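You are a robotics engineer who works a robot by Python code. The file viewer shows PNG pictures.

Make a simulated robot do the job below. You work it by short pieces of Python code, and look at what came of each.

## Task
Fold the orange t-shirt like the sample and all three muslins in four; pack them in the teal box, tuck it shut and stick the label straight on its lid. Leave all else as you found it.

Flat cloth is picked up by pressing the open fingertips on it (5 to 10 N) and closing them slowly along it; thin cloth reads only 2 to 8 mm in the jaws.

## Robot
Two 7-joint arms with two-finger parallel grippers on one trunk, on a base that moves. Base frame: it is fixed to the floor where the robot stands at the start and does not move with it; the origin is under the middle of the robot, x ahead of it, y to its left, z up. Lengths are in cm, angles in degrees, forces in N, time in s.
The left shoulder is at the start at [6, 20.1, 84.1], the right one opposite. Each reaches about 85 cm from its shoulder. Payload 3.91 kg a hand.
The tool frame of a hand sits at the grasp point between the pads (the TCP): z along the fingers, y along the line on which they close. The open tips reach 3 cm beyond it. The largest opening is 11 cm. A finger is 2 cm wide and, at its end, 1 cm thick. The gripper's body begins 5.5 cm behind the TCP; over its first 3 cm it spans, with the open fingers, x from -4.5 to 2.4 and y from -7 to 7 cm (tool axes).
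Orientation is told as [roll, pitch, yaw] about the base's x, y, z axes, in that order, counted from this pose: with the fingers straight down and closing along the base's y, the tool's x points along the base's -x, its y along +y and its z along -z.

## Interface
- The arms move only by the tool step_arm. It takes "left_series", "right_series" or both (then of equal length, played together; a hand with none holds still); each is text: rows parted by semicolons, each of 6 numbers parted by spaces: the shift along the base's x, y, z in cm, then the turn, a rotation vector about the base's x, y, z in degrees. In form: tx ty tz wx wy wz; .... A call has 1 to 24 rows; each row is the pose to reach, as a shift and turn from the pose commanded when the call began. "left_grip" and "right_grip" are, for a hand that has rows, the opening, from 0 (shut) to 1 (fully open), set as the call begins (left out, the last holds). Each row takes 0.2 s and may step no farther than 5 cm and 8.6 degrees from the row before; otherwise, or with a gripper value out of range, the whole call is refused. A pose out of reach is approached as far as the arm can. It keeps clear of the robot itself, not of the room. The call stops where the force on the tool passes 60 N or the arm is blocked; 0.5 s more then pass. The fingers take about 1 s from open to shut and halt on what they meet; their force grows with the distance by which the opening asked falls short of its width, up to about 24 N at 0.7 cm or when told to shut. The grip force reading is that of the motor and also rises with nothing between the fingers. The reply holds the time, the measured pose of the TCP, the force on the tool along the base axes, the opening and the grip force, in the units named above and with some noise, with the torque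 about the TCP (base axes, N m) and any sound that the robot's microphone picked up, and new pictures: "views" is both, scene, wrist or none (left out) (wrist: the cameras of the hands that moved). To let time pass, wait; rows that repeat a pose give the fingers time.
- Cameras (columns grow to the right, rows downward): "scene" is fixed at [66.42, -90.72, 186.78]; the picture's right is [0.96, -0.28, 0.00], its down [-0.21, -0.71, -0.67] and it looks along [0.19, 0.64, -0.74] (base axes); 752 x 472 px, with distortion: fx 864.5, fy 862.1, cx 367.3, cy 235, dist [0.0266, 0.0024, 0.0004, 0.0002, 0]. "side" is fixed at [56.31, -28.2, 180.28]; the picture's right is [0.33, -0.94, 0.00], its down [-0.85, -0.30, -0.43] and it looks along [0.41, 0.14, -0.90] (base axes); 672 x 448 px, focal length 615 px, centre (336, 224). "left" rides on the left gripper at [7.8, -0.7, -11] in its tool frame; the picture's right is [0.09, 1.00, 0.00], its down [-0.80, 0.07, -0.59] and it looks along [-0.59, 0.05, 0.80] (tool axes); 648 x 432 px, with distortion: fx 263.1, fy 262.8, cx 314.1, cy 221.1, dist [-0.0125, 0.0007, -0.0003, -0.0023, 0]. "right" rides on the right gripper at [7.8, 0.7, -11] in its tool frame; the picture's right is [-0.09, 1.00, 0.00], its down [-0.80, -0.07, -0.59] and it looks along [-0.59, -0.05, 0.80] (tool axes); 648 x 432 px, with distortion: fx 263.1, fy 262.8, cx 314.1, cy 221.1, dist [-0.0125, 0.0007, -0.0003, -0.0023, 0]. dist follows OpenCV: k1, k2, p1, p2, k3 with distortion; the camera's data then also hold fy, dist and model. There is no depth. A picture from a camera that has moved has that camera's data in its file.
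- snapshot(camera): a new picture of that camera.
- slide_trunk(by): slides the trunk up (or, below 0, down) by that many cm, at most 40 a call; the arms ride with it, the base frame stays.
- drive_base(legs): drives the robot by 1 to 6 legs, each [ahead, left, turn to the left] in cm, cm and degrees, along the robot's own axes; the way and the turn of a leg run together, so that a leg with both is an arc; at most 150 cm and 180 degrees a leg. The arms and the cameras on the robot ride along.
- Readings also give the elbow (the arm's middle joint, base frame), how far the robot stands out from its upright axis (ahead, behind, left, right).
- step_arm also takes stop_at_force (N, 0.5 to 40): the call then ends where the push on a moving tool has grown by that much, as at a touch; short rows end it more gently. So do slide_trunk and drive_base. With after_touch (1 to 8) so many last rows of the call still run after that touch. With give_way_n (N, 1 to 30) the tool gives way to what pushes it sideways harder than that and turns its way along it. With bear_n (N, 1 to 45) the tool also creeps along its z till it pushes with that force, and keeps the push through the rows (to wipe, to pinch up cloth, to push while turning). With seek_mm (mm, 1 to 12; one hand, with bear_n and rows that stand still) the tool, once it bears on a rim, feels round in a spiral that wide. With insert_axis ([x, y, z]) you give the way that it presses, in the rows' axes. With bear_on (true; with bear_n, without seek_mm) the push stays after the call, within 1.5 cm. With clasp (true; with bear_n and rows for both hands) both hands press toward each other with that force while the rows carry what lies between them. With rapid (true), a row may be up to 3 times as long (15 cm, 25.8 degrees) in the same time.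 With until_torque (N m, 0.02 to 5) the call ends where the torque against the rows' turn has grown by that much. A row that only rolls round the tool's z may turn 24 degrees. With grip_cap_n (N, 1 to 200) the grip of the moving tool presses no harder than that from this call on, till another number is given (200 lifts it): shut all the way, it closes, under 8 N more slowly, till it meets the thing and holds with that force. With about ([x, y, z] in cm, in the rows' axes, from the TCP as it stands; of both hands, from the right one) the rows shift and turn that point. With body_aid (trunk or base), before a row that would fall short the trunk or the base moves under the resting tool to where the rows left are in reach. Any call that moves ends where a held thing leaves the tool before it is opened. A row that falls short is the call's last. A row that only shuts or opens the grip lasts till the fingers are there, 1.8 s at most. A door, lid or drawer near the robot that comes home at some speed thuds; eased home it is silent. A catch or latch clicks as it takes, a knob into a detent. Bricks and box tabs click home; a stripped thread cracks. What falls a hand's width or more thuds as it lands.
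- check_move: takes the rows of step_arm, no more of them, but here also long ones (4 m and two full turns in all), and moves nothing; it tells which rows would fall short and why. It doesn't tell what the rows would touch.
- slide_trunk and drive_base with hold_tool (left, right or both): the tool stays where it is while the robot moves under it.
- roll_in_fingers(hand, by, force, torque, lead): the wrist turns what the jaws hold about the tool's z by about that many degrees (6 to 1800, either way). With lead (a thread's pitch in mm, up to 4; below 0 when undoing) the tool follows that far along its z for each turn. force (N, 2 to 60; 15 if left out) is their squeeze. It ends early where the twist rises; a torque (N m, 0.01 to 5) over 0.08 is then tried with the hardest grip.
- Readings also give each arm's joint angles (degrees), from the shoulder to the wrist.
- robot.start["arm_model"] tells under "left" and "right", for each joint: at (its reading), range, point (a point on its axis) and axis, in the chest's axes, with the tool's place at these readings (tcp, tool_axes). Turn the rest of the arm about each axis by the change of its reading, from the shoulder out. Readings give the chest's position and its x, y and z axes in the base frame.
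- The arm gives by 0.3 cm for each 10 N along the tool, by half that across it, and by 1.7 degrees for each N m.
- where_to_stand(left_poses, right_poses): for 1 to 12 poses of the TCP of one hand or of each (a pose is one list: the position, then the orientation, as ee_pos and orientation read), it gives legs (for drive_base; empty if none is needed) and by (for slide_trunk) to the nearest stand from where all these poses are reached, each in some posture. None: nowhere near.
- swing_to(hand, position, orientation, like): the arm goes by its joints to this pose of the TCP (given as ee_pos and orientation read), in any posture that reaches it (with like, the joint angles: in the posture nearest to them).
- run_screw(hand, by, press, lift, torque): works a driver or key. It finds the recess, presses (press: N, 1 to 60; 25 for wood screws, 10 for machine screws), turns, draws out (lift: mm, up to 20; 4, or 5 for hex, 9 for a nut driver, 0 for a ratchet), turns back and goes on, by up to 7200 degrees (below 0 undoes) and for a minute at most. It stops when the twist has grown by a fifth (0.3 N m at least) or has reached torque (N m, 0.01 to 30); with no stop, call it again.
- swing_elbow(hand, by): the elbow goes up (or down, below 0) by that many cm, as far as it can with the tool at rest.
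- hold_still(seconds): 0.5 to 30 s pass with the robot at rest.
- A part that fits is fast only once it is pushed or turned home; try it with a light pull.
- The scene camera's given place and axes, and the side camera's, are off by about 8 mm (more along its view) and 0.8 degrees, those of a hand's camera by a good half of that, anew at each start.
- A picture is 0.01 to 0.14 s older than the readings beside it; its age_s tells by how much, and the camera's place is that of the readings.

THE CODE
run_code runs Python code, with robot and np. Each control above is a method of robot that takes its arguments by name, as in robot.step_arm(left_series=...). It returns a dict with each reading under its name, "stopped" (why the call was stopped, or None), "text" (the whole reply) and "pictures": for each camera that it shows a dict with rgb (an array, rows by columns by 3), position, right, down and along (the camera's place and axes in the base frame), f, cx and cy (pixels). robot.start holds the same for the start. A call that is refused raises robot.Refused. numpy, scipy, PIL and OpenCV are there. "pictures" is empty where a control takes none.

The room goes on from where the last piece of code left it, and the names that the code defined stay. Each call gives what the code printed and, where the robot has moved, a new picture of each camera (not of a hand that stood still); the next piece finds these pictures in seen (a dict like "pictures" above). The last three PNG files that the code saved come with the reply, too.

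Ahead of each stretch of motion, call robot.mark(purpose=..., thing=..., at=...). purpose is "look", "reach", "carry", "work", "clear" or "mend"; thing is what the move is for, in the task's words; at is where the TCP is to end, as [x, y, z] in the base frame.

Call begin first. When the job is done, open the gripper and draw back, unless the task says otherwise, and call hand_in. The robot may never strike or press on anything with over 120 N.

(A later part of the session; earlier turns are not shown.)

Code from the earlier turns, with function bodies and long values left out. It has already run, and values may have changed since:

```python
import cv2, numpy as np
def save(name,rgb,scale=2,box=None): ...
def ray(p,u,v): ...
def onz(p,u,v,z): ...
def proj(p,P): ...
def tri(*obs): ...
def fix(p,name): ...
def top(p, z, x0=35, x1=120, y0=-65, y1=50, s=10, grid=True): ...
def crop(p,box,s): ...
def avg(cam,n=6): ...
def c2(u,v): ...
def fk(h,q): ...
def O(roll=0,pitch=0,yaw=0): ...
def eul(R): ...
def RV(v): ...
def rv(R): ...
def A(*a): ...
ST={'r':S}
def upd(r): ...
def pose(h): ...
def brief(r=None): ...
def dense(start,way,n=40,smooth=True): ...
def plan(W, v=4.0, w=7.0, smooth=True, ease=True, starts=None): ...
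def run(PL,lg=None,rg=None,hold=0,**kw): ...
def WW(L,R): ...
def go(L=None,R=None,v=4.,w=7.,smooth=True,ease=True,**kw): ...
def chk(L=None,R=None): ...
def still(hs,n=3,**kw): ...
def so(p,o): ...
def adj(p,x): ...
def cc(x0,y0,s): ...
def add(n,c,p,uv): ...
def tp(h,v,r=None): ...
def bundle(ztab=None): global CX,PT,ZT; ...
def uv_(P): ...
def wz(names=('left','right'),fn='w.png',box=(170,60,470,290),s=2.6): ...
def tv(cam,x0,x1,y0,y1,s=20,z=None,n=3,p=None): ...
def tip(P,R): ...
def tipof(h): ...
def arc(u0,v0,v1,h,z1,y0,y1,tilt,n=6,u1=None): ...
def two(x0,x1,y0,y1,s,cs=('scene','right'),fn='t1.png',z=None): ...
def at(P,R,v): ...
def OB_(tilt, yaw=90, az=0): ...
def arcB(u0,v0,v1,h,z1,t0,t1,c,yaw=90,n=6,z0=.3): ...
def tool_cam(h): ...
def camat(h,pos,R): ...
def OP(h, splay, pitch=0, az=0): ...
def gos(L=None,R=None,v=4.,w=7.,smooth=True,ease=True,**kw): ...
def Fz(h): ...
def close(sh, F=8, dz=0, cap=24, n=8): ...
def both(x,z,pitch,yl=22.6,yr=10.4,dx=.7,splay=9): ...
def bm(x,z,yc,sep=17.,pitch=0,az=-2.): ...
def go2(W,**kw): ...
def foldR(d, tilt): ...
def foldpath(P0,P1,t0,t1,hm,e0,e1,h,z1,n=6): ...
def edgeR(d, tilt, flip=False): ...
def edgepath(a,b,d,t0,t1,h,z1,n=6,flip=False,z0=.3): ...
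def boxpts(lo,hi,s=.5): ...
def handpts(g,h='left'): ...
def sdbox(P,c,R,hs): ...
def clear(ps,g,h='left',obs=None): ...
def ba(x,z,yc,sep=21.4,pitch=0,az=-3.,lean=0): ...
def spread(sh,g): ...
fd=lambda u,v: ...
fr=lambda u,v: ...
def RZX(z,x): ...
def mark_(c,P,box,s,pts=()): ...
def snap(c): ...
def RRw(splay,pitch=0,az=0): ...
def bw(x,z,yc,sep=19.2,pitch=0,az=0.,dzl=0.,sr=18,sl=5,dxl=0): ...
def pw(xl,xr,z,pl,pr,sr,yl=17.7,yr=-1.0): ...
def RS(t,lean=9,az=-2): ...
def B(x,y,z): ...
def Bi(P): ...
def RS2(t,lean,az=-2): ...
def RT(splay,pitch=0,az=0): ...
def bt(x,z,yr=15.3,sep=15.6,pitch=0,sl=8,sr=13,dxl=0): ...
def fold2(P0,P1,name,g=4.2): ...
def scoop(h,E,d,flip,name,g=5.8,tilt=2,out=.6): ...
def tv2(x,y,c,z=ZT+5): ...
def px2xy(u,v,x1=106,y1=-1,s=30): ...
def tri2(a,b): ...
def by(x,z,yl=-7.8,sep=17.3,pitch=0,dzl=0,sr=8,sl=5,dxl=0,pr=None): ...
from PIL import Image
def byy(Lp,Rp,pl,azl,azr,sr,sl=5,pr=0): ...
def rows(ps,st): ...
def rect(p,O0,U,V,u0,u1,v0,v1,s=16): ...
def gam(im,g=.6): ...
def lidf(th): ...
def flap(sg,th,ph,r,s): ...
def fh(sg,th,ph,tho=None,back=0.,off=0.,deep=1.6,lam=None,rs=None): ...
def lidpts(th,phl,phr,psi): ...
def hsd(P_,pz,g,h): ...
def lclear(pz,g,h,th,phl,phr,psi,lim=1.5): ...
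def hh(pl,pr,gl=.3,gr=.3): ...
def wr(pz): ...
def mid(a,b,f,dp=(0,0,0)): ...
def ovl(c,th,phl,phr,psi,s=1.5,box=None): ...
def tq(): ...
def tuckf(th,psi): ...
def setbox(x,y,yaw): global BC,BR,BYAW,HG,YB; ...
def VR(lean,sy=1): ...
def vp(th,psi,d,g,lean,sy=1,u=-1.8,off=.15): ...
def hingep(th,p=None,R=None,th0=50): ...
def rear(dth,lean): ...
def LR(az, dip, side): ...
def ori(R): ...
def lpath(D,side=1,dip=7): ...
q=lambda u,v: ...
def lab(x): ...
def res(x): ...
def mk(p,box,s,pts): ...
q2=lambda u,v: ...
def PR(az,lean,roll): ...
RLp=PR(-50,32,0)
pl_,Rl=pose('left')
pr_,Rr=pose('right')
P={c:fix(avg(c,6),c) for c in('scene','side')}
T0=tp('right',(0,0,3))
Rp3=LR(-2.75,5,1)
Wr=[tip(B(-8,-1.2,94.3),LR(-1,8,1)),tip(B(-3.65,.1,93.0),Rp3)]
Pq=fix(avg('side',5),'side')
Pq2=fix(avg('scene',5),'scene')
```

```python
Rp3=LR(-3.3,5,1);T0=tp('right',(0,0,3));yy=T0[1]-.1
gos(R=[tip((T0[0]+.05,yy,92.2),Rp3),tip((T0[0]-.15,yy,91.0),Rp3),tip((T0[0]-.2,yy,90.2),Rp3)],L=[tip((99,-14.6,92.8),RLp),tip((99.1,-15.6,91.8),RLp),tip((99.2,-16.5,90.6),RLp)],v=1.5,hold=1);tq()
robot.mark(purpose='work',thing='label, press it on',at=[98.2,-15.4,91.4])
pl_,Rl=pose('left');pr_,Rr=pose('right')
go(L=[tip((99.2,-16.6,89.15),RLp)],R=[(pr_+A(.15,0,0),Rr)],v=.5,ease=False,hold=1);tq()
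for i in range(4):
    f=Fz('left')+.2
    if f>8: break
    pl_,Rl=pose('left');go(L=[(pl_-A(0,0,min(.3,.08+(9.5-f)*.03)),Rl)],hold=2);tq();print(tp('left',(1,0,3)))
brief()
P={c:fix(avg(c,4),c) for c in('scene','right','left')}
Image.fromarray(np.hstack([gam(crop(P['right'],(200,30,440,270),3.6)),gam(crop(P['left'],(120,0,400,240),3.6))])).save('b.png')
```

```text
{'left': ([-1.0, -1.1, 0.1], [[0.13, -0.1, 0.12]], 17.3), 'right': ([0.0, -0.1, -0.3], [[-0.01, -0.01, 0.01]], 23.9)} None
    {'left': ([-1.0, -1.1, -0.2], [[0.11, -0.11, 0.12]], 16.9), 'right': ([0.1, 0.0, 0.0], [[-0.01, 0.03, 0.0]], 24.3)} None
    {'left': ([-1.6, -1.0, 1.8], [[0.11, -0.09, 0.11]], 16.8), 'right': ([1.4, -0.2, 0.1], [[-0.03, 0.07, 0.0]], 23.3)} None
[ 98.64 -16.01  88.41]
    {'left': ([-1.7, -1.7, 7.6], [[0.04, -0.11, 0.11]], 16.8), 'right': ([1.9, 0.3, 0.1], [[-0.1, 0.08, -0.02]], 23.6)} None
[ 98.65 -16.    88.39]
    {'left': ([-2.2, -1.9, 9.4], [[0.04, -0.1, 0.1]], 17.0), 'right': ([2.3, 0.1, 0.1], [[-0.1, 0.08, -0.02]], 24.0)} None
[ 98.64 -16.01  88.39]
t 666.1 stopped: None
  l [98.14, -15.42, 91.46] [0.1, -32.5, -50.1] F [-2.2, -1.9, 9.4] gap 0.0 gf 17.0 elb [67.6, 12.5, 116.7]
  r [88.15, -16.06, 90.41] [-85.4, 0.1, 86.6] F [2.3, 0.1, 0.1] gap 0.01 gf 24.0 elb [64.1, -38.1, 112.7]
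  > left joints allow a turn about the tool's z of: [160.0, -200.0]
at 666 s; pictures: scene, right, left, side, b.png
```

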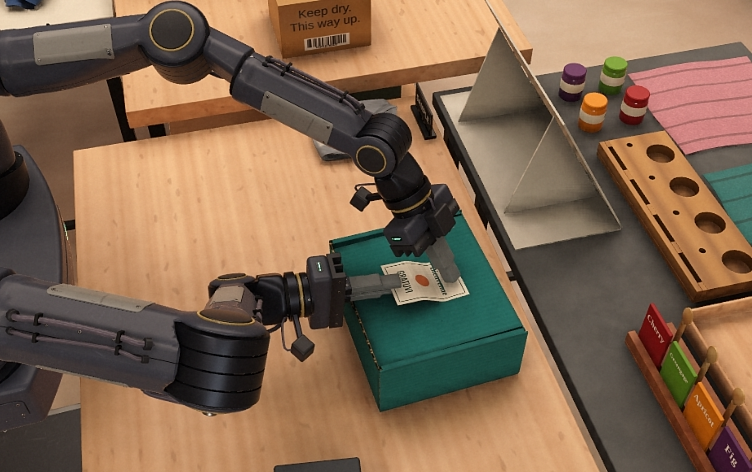

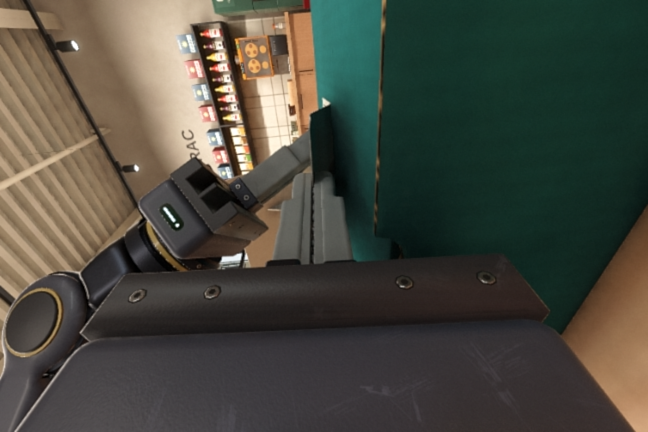

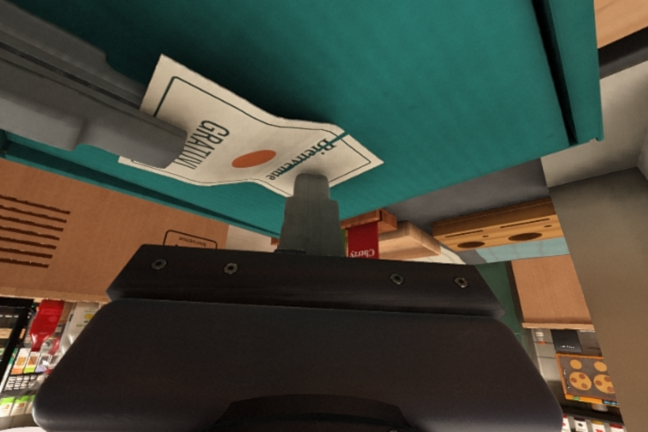

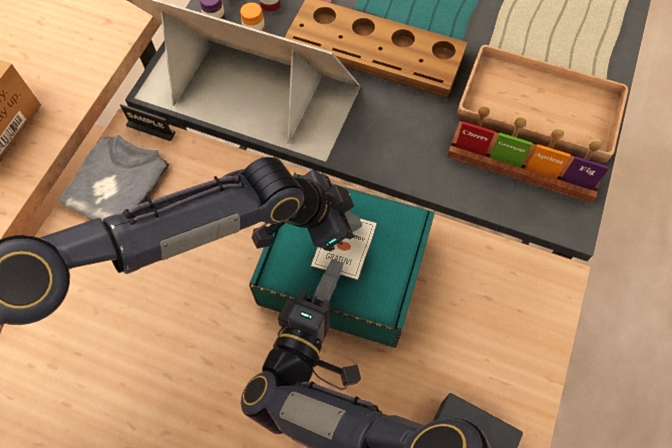

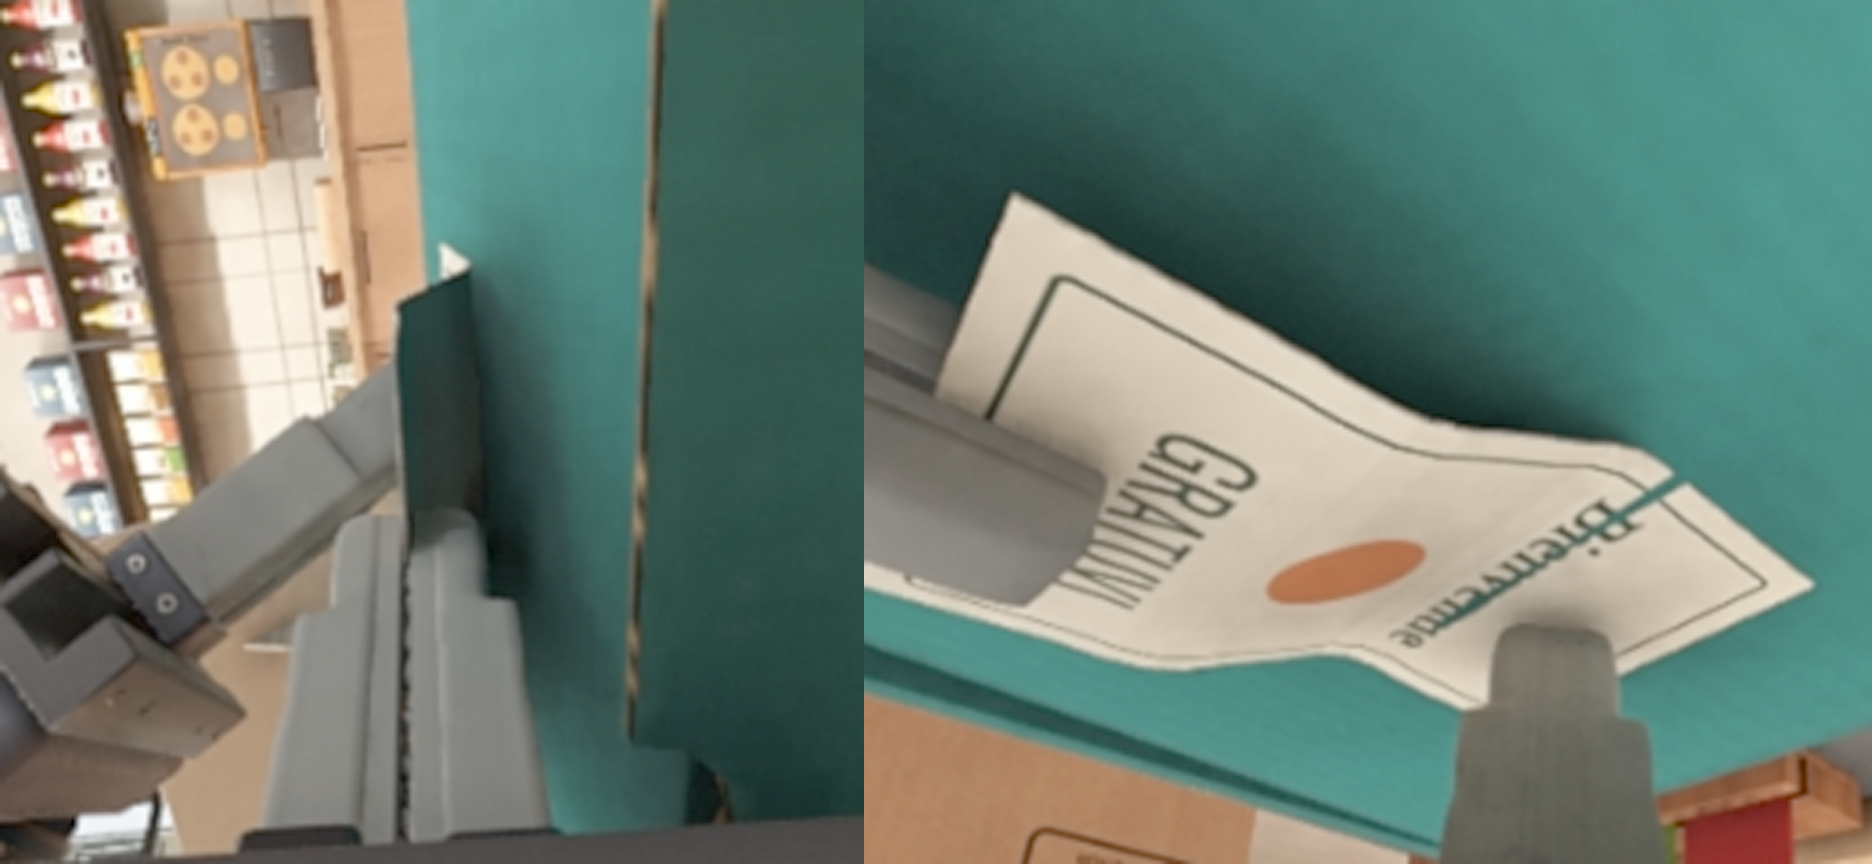

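```python
pr_,Rr=pose('right');zr=Rr[:,2]
robot.mark(purpose='clear',thing='label',at=[84.5,-16,91.2])
go(R=[(pr_+A(.15,0,.5),Rr)],rg=1.3,hold=2);tq()
im1=gam(crop(avg('left',3),(120,0,400,240),3.2))
go(R=[(pr_+A(0,0,.45)-zr*2.8,Rr)],v=.4,ease=False,stop_at_force=8,hold=1);tq();brief()
P={c:fix(avg(c,4),c) for c in('scene','right','left')}
Image.fromarray(np.hstack([im1,gam(crop(P['left'],(120,0,400,240),3.2))])).save('b.png')
```

```text
{'left': ([-2.0, -1.7, 9.2], [[0.04, -0.12, 0.1]], 16.8), 'right': ([0.1, -0.7, 0.0], [[-0.01, 0.02, 0.0]], 0.1)} None
    {'left': ([-2.1, -1.9, 9.5], [[0.05, -0.12, 0.1]], 17.0), 'right': ([-0.1, -0.1, -0.3], [[-0.01, -0.02, 0.02]], 0.1)} None
t 668.8 stopped: None
  l [98.15, -15.41, 91.45] [0.2, -32.5, -50.1] F [-2.1, -1.9, 9.5] gap 0.0 gf 17.0 elb [67.6, 12.4, 116.7]
  r [85.3, -15.88, 91.1] [-85.3, 0.1, 86.6] F [-0.1, -0.1, -0.3] gap 1.32 gf 0.1 elb [63.9, -38.6, 112.8]
  > right joints allow a turn about the tool's z of: [360.0, -110.0]
at 669 s; pictures: scene, right, side, b.png
```

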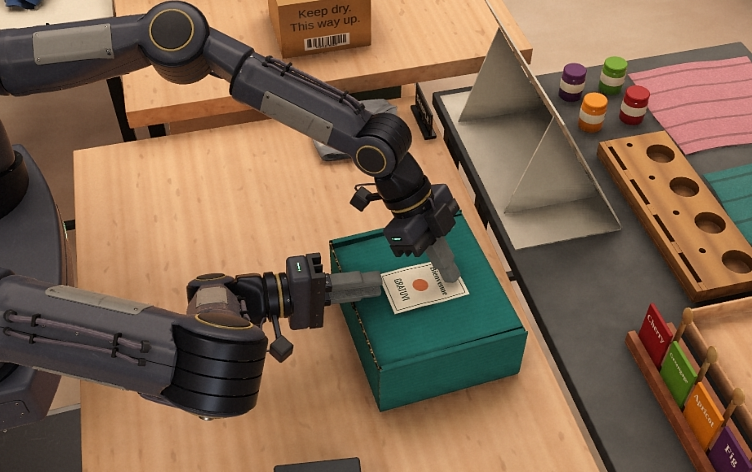

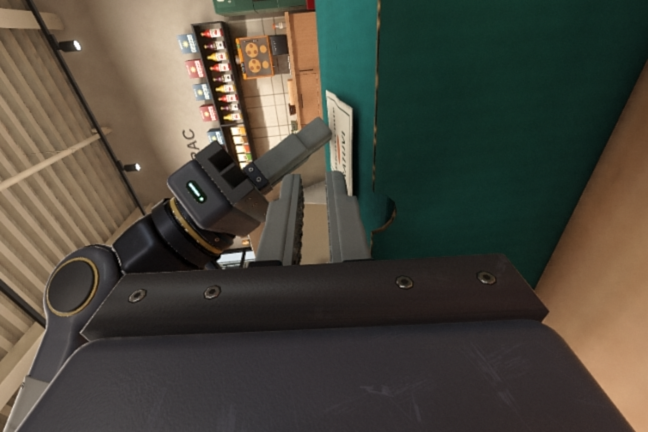

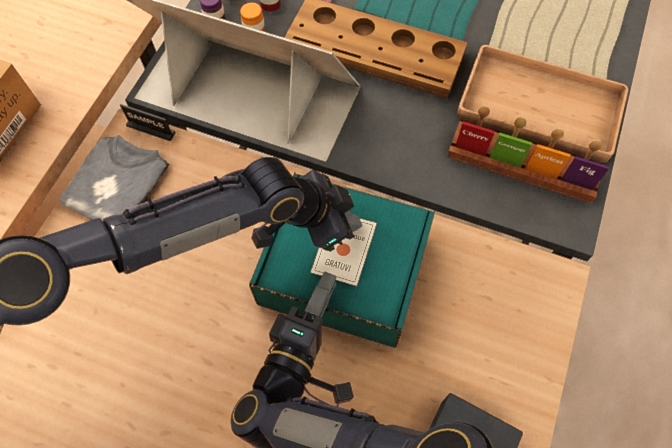

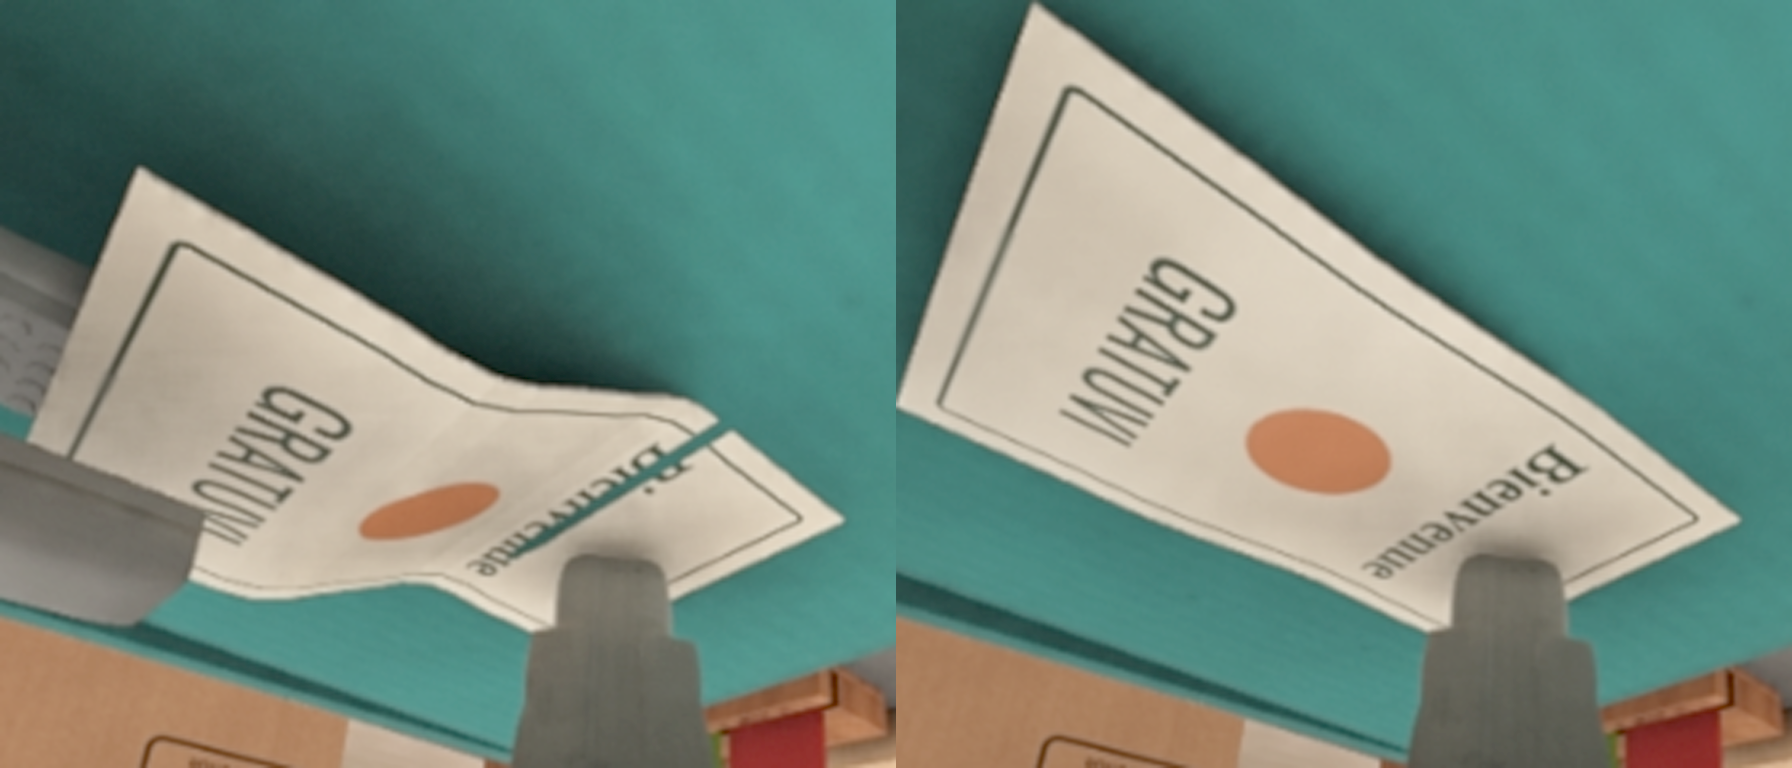

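```python
pr_,Rr=pose('right');zr=Rr[:,2]
def presslab(bx,by=0,R=RLp,F=8.5,Rw=None):
    off=R@A(1,0,0);c=B(bx,by,0);zs=88.39-(3.8-bx)*.052
    T=lambda z:tip(A(c[0],c[1],z)-off,R)
    robot.mark(purpose='work',thing='label, press it on',at=[float(v) for v in T(zs)[0]])
    p0_,R0_=pose('left')
    Lw=[(p0_+A(0,0,1.2),R0_),T(zs+1.4),T(zs+.35)]
    if Rw: gos(L=Lw,R=Rw,v=2.5,w=6)
    else: gos(L=Lw,v=1.6)
    f0=Fz('left');go(L=[T(zs-.22)],v=.3,ease=False,hold=2)
    for i in range(3):
        f=Fz('left')+.2
        if f>F-1.5: break
        p0_,R0_=pose('left');go(L=[(p0_-A(0,0,min(.35,.05+(F)*.03)),R0_)],hold=2)
    print(bx,'F',ST['r']['left_force'],'z',tp('left',(1,0,3)))
presslab(0.2,Rw=[(pr_-zr*3+A(0,0,.6),Rr),(pr_-zr*7+A(0,-4,4),RV((0,10,0))@Rr),tip((76,-28,98),LR(-3,30,1))])
presslab(-3.6)
P={c:fix(avg(c,4),c) for c in('scene','right','left')}
Image.fromarray(gam(crop(P['left'],(170,0,560,260),3.6))).save('b.png');brief()
```

```text
0.2 F [-3.3, -0.1, 7.7] z [ 95.02 -16.19  88.25]
-3.6 F [0.8, -0.5, 9.2] z [ 91.33 -16.26  88.09]
t 674.1 stopped: None
  l [90.84, -15.68, 91.16] [0.2, -32.3, -50.4] F [0.8, -0.5, 9.2] gap 0.0 gf 16.5 elb [67.1, 15.4, 122.4]
  r [73.47, -27.85, 99.45] [-60.2, -0.2, 86.9] F [0.0, -0.2, 0.0] gap 1.32 gf 0.2 elb [48.2, -46.8, 132.5]
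  > left joints allow a turn about the tool's z of: [180.0, -230.0]
at 674 s; pictures: scene, right, left, side, b.png
```

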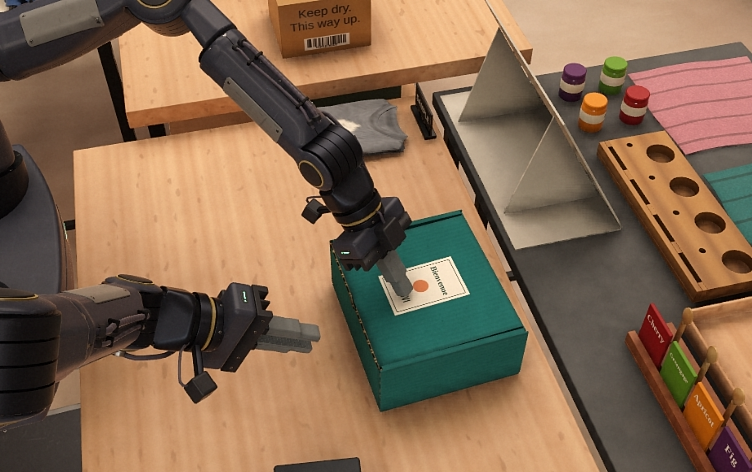

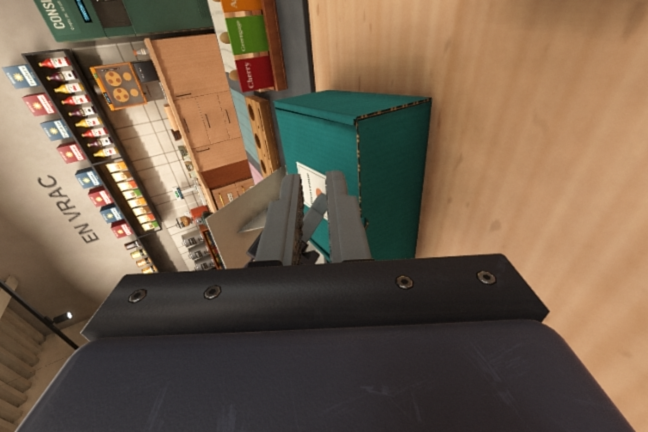

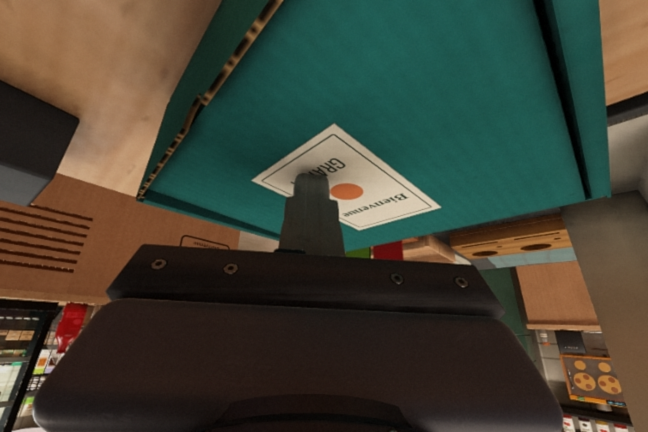

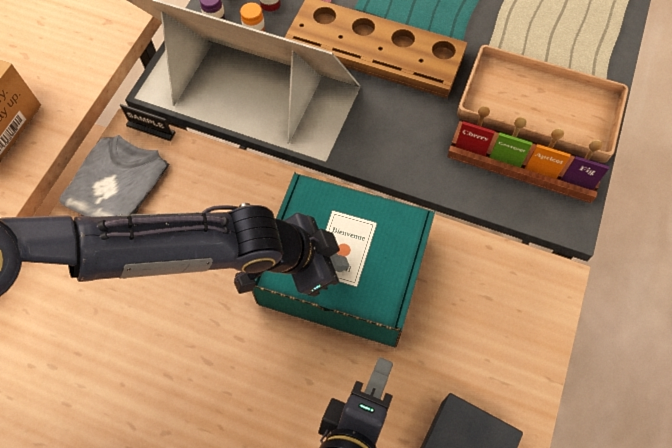

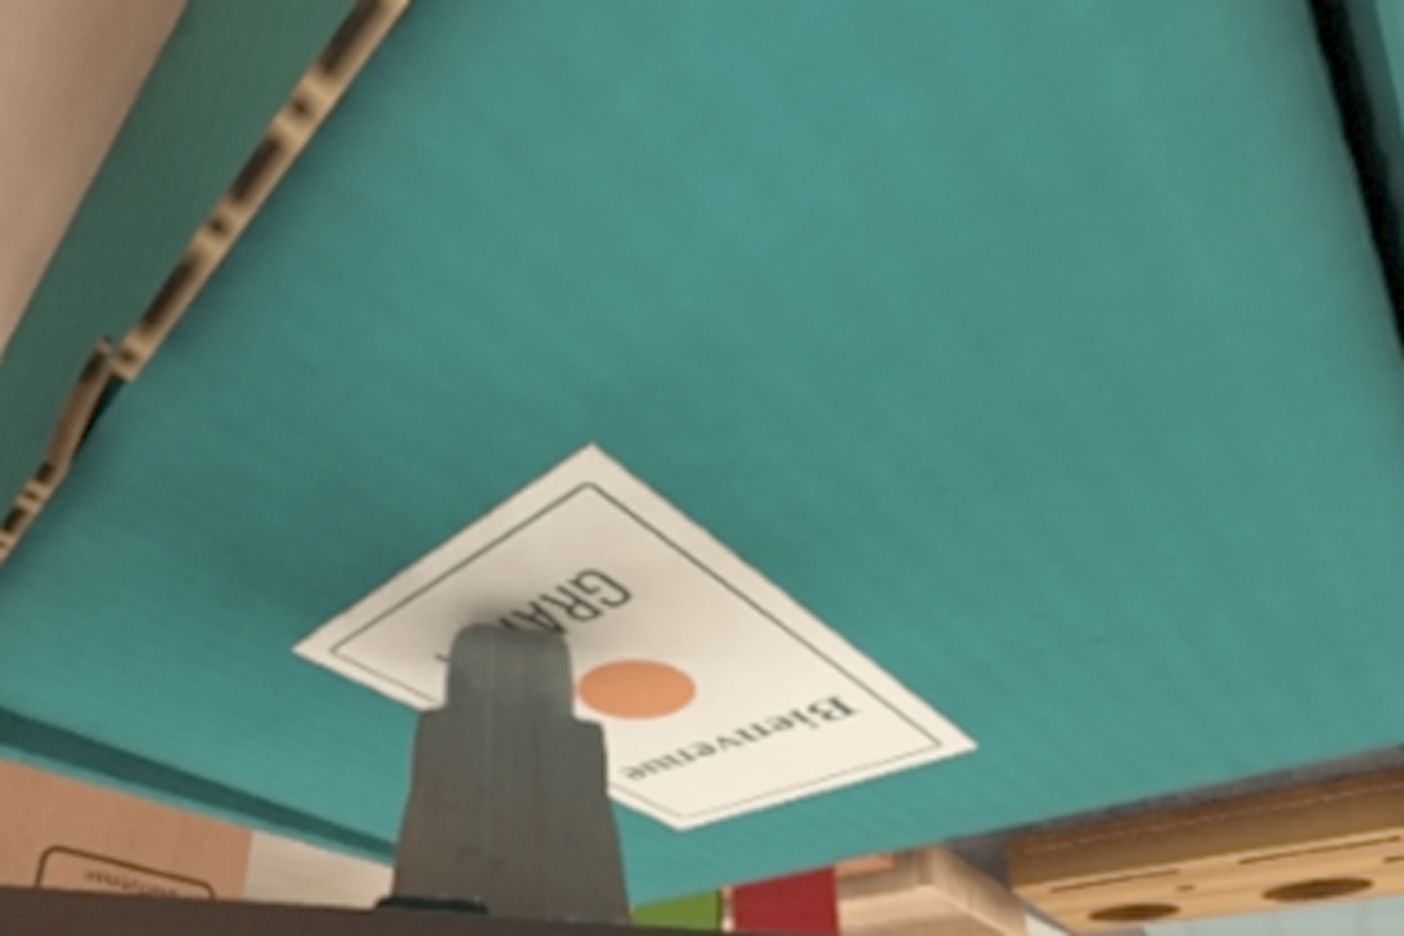

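```python
ref=fix(avg('scene',6),'scene')
robot.mark(purpose='work',thing='label, check that it holds',at=[89.6,-15.7,91.3])
p0_,R0_=pose('left')
go(L=[(p0_+A(0,0,-.02),R0_)],hold=1);tq()
p0_,R0_=pose('left')
go(L=[(p0_+A(-1.2,0,-.14),R0_)],v=.4,ease=False,hold=1);tq();print(tp('left',(1,0,3)))
now=fix(avg('scene',6),'scene')
Image.fromarray(np.hstack([top(p,88.2,82,108,-30,-2,32) for p in(ref,now)])).save('t1.png')
```

```text
{'left': ([0.7, -0.4, 8.9], [[0.09, -0.21, 0.14]], 16.8), 'right': ([-0.1, -0.1, -0.1], [[-0.01, 0.0, 0.01]], 0.1)} None
    {'left': ([4.5, -0.4, 11.7], [[0.06, -0.35, 0.15]], 17.5), 'right': ([0.0, 0.0, 0.3], [[-0.02, 0.05, -0.02]], 0.0)} None
[ 90.43 -16.29  88.09]
at 676 s; pictures: scene, left, side, t1.png
```

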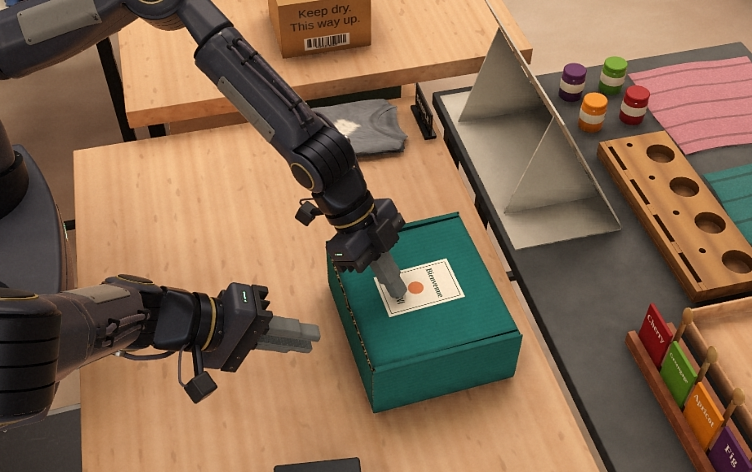

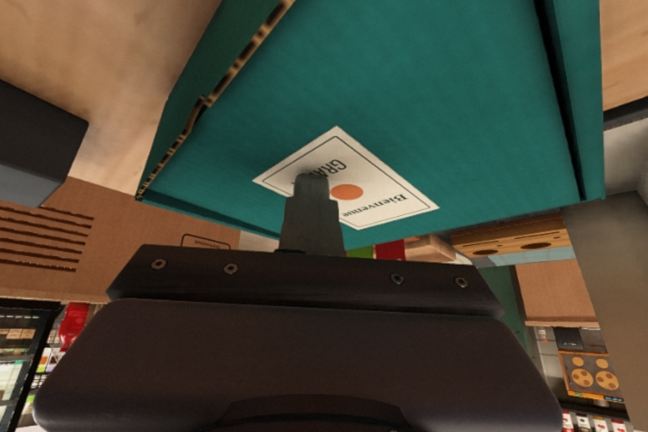

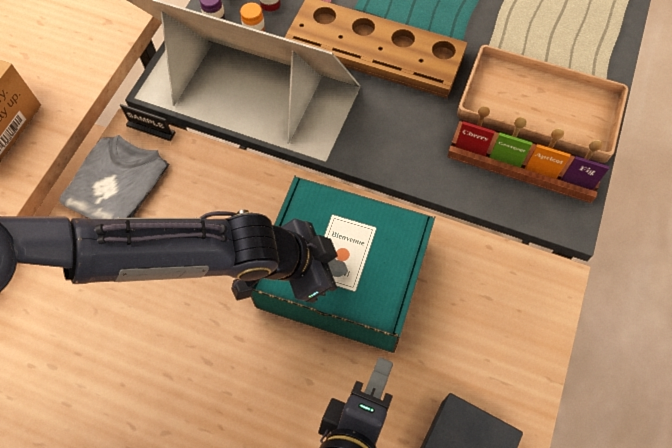

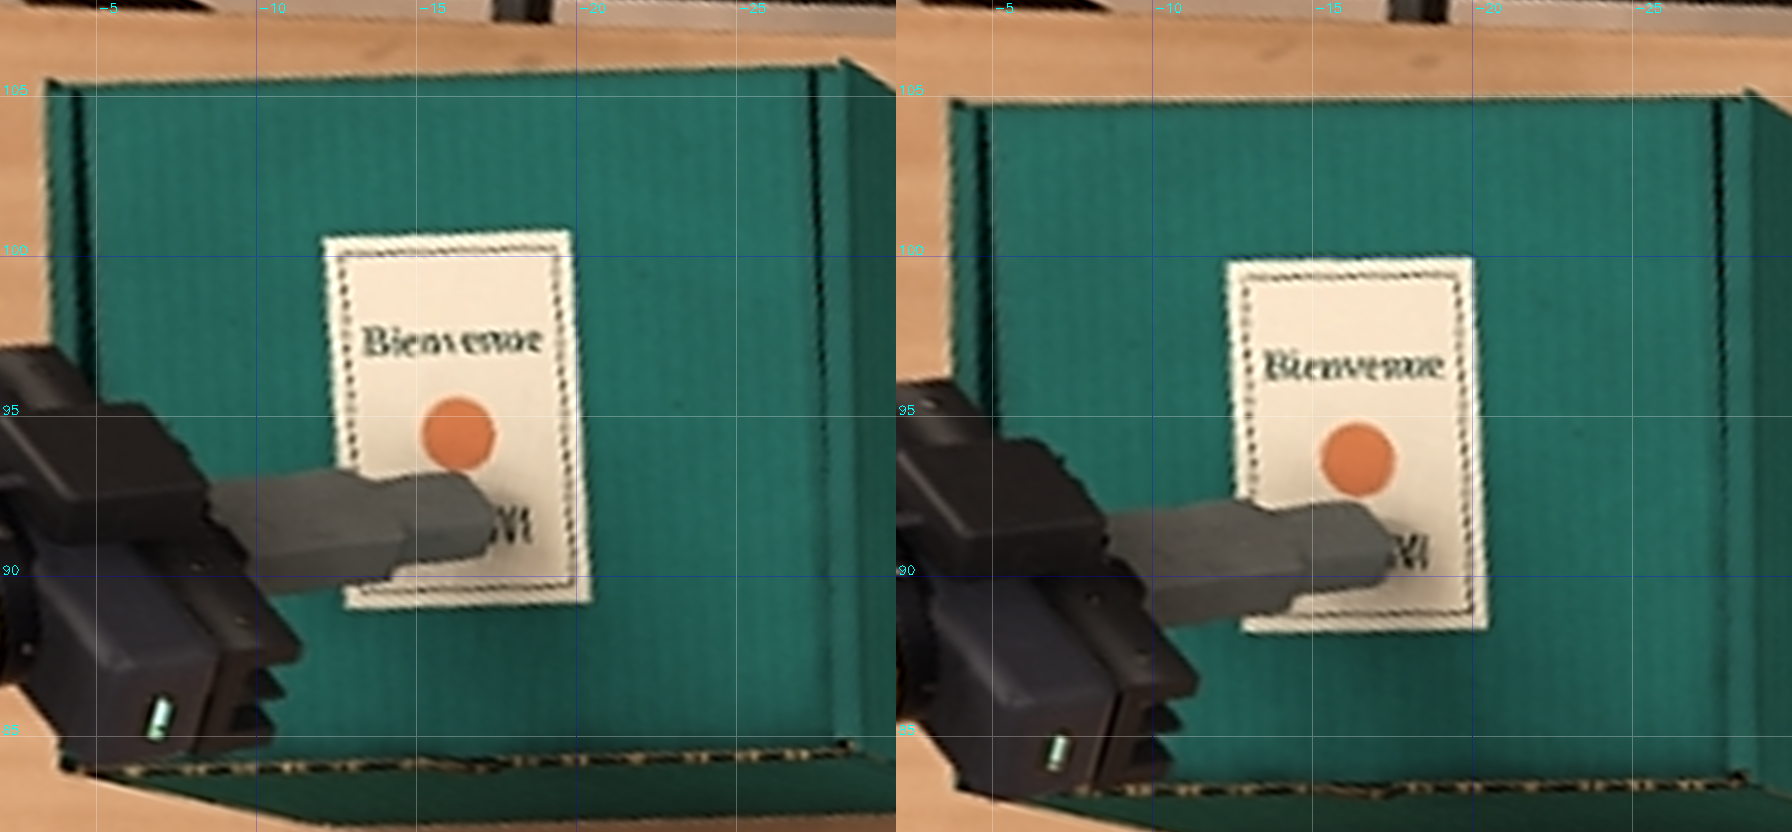

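```python
upd(robot.step_arm(left_series='0.15 0 0.2 0 0 0; 0.2 0 0.3 0 0 0; 0.2 0 0.3 0 0 0'));tq()
ref=fix(avg('scene',6),'scene')
upd(robot.step_arm(left_series='-0.3 0 -0.01 0 0 0; -0.6 0 -0.025 0 0 0; -0.8 0 -0.035 0 0 0; -0.8 0 -0.035 0 0 0'));tq();print(tp('left',(1,0,3)))
now=fix(avg('scene',6),'scene')
Image.fromarray(np.hstack([top(p,88.2,82,108,-30,-2,32) for p in(ref,now)])).save('t1.png')
```

```text
{'left': ([1.5, -0.8, 7.1], [[0.07, -0.22, 0.12]], 16.5), 'right': ([0.0, 0.0, 0.2], [[-0.02, 0.04, -0.02]], 0.2)} None
    {'left': ([2.2, -0.8, 5.7], [[0.12, -0.23, 0.13]], 17.0), 'right': ([0.0, 0.0, 0.2], [[-0.02, 0.04, -0.02]], 0.1)} None
[ 89.65 -16.29  88.09]
at 678 s; pictures: scene, left, side, t1.png
```

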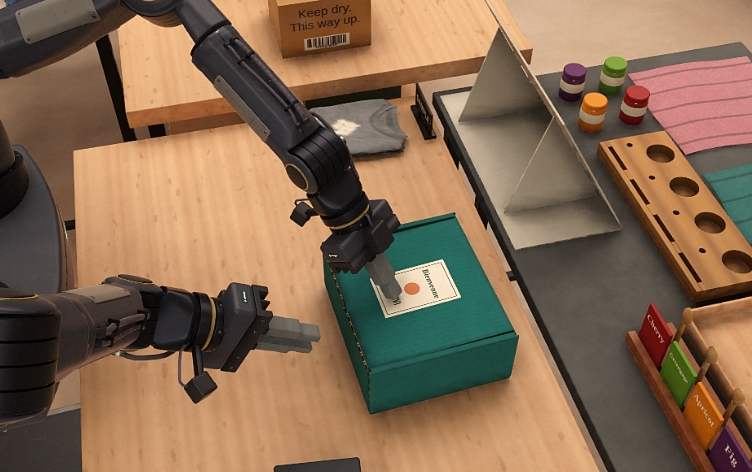

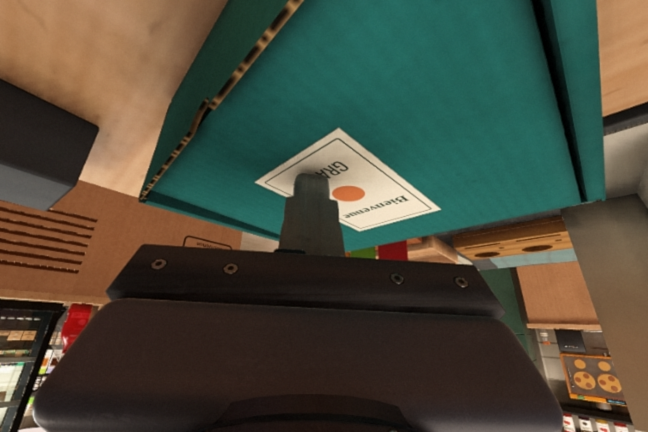

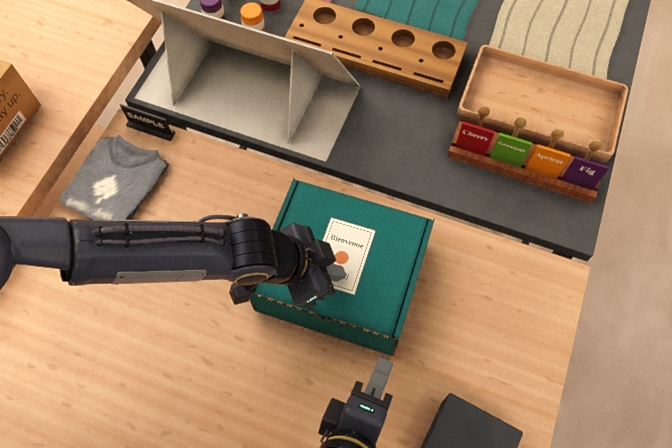

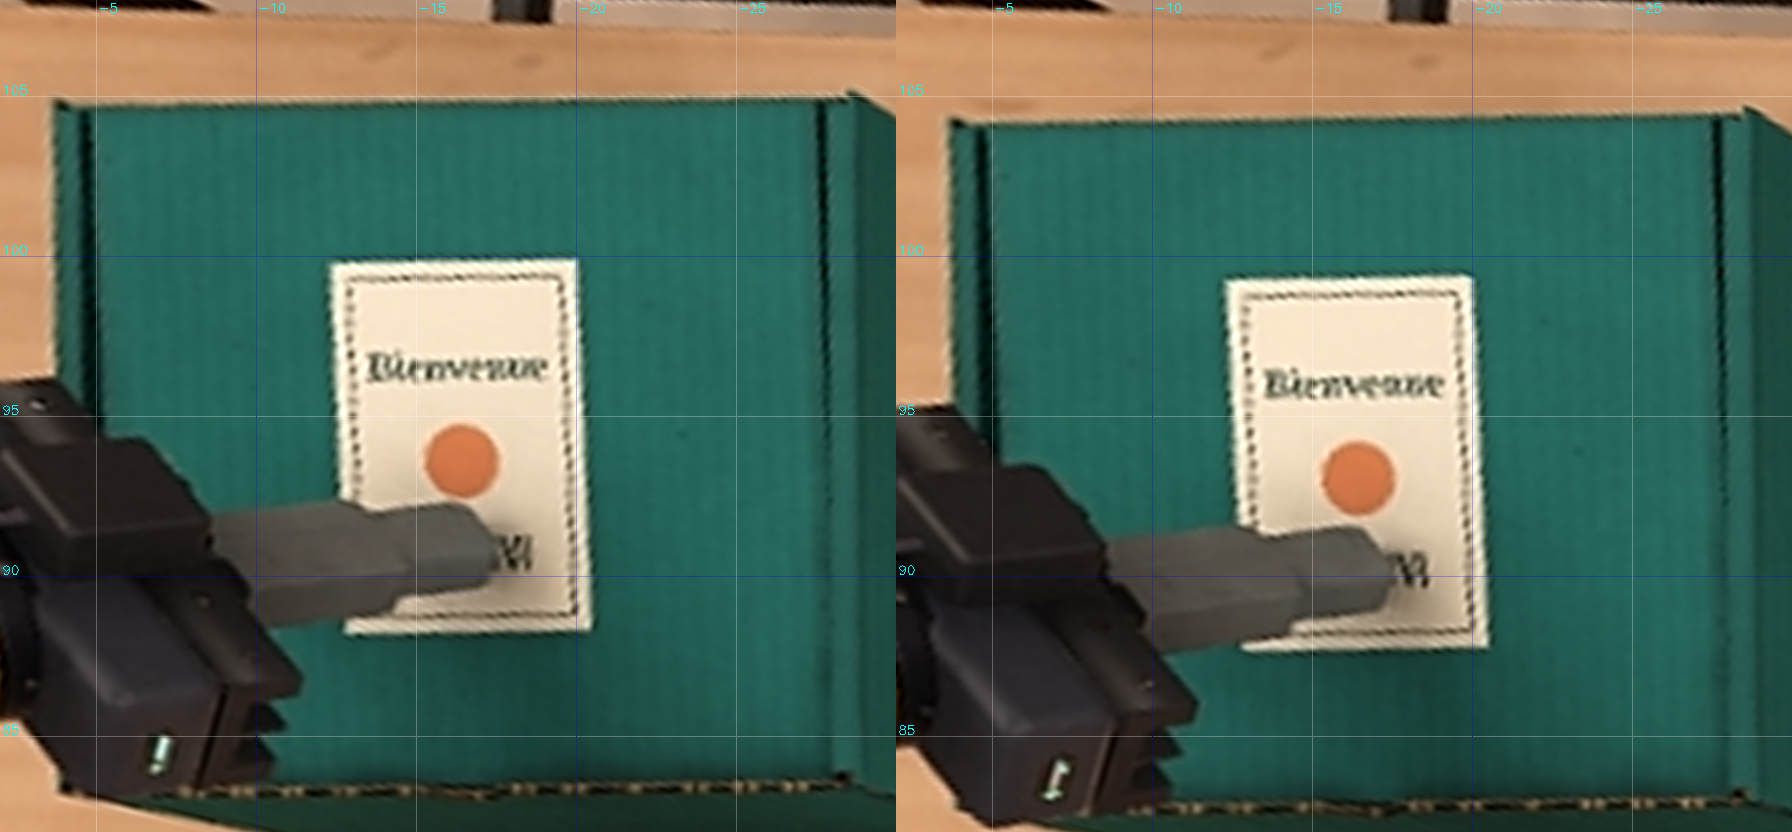

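```python
p0_,R0_=pose('left');pr_,Rr=pose('right')
robot.mark(purpose='clear',thing='label and teal box',at=[72,9,104])
go(L=[(p0_+A(0,0,2.5),R0_)],v=1.5,ease=False)
gos(L=[(p0_+A(-4,6,8),R0_),tip((73.5,8,101),PR(-25,25,0))],R=[(pr_+A(-1,-1,2),RV((0,8,0))@Rr),tip((70,-33,102),LR(-3,52,1))],lg=8,rg=8,v=4,w=6,hold=2)
upd(robot.hold_still(seconds=2));brief()
P={c:fix(avg(c,8),c) for c in('scene','side')}
Image.fromarray(np.hstack([top(P[c],88.2,79,108,-31,-1,31) for c in('side','scene')])).save('t1.png')
```

```text
t 683.1 stopped: None
  l [72.44, 8.61, 103.78] [0.1, -24.9, -24.8] F [-0.9, -0.7, 0.2] gap 8.02 gf 0.0 elb [48.3, 29.1, 143.2]
  r [68.22, -32.86, 104.4] [-37.9, 0.1, 87.1] F [0.2, 0.0, -0.1] gap 7.97 gf 0.0 elb [36.6, -35.0, 145.3]
at 683 s; pictures: scene, right, left, side, t1.png
```

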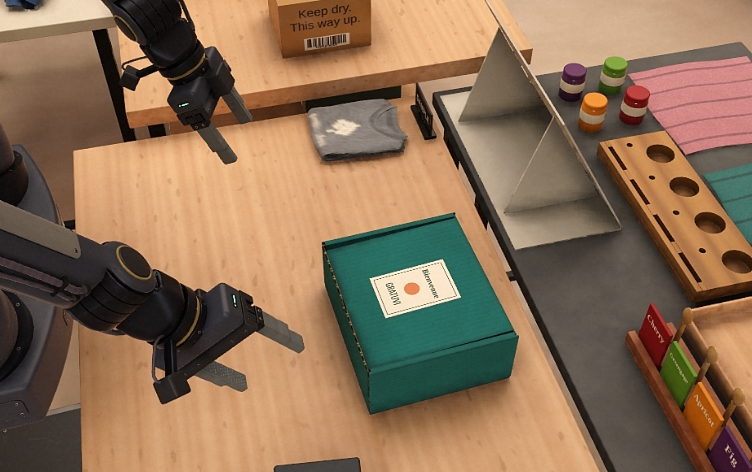

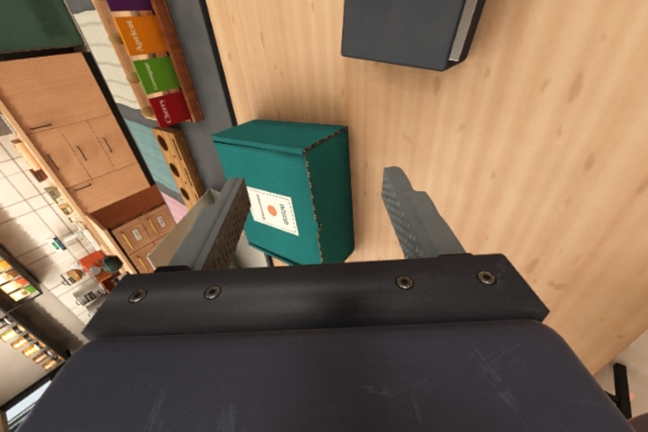

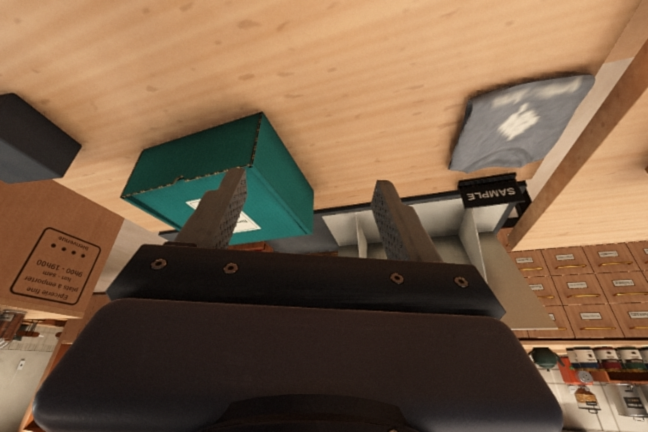

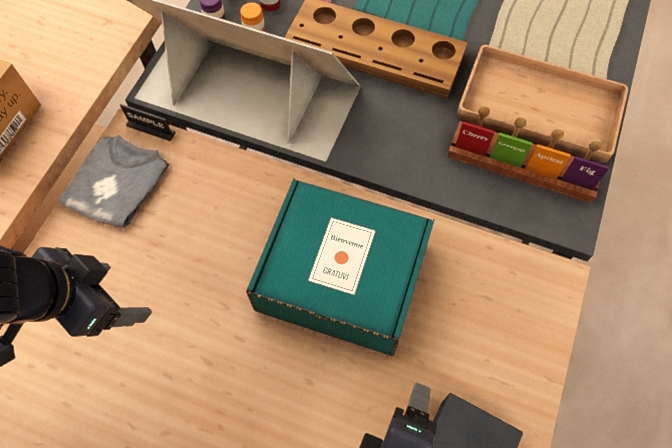

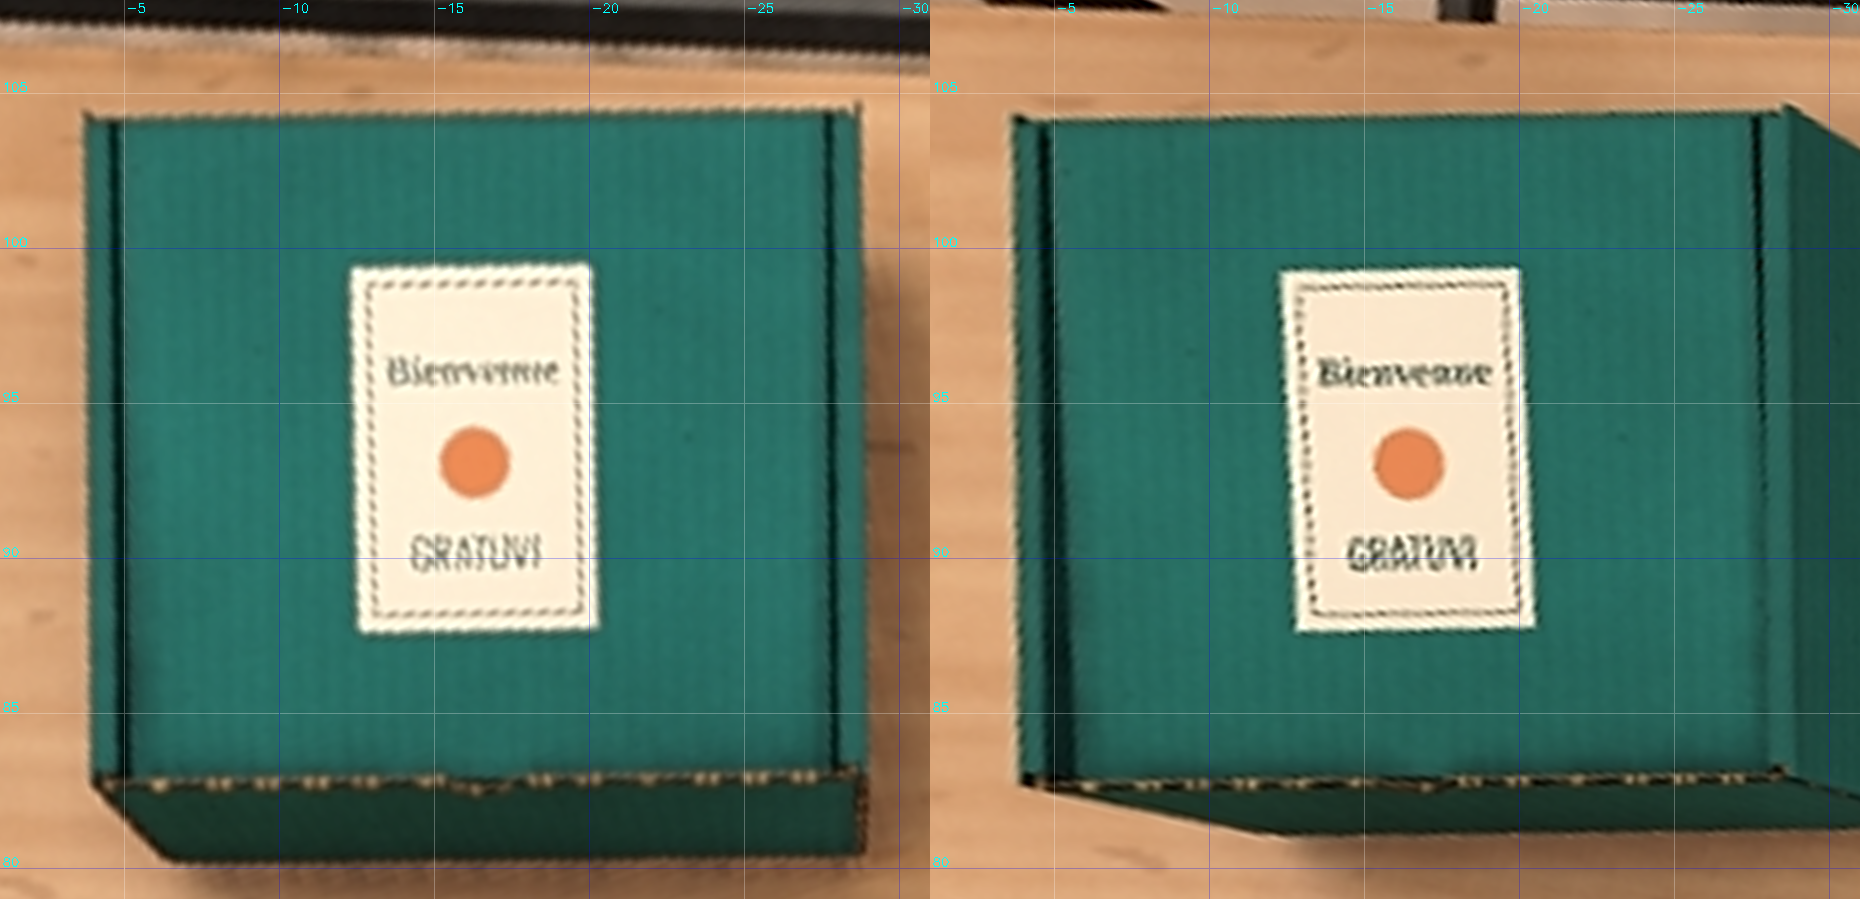

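```python
S0=robot.start['pictures']
Image.fromarray(np.vstack([np.hstack([S0['scene']['rgb'],P['scene']['rgb']]),cv2.resize(np.hstack([S0['side']['rgb'],P['side']['rgb']]),(1504,501))])).save('a.png')
```

```text
at 683 s; pictures: a.png
```

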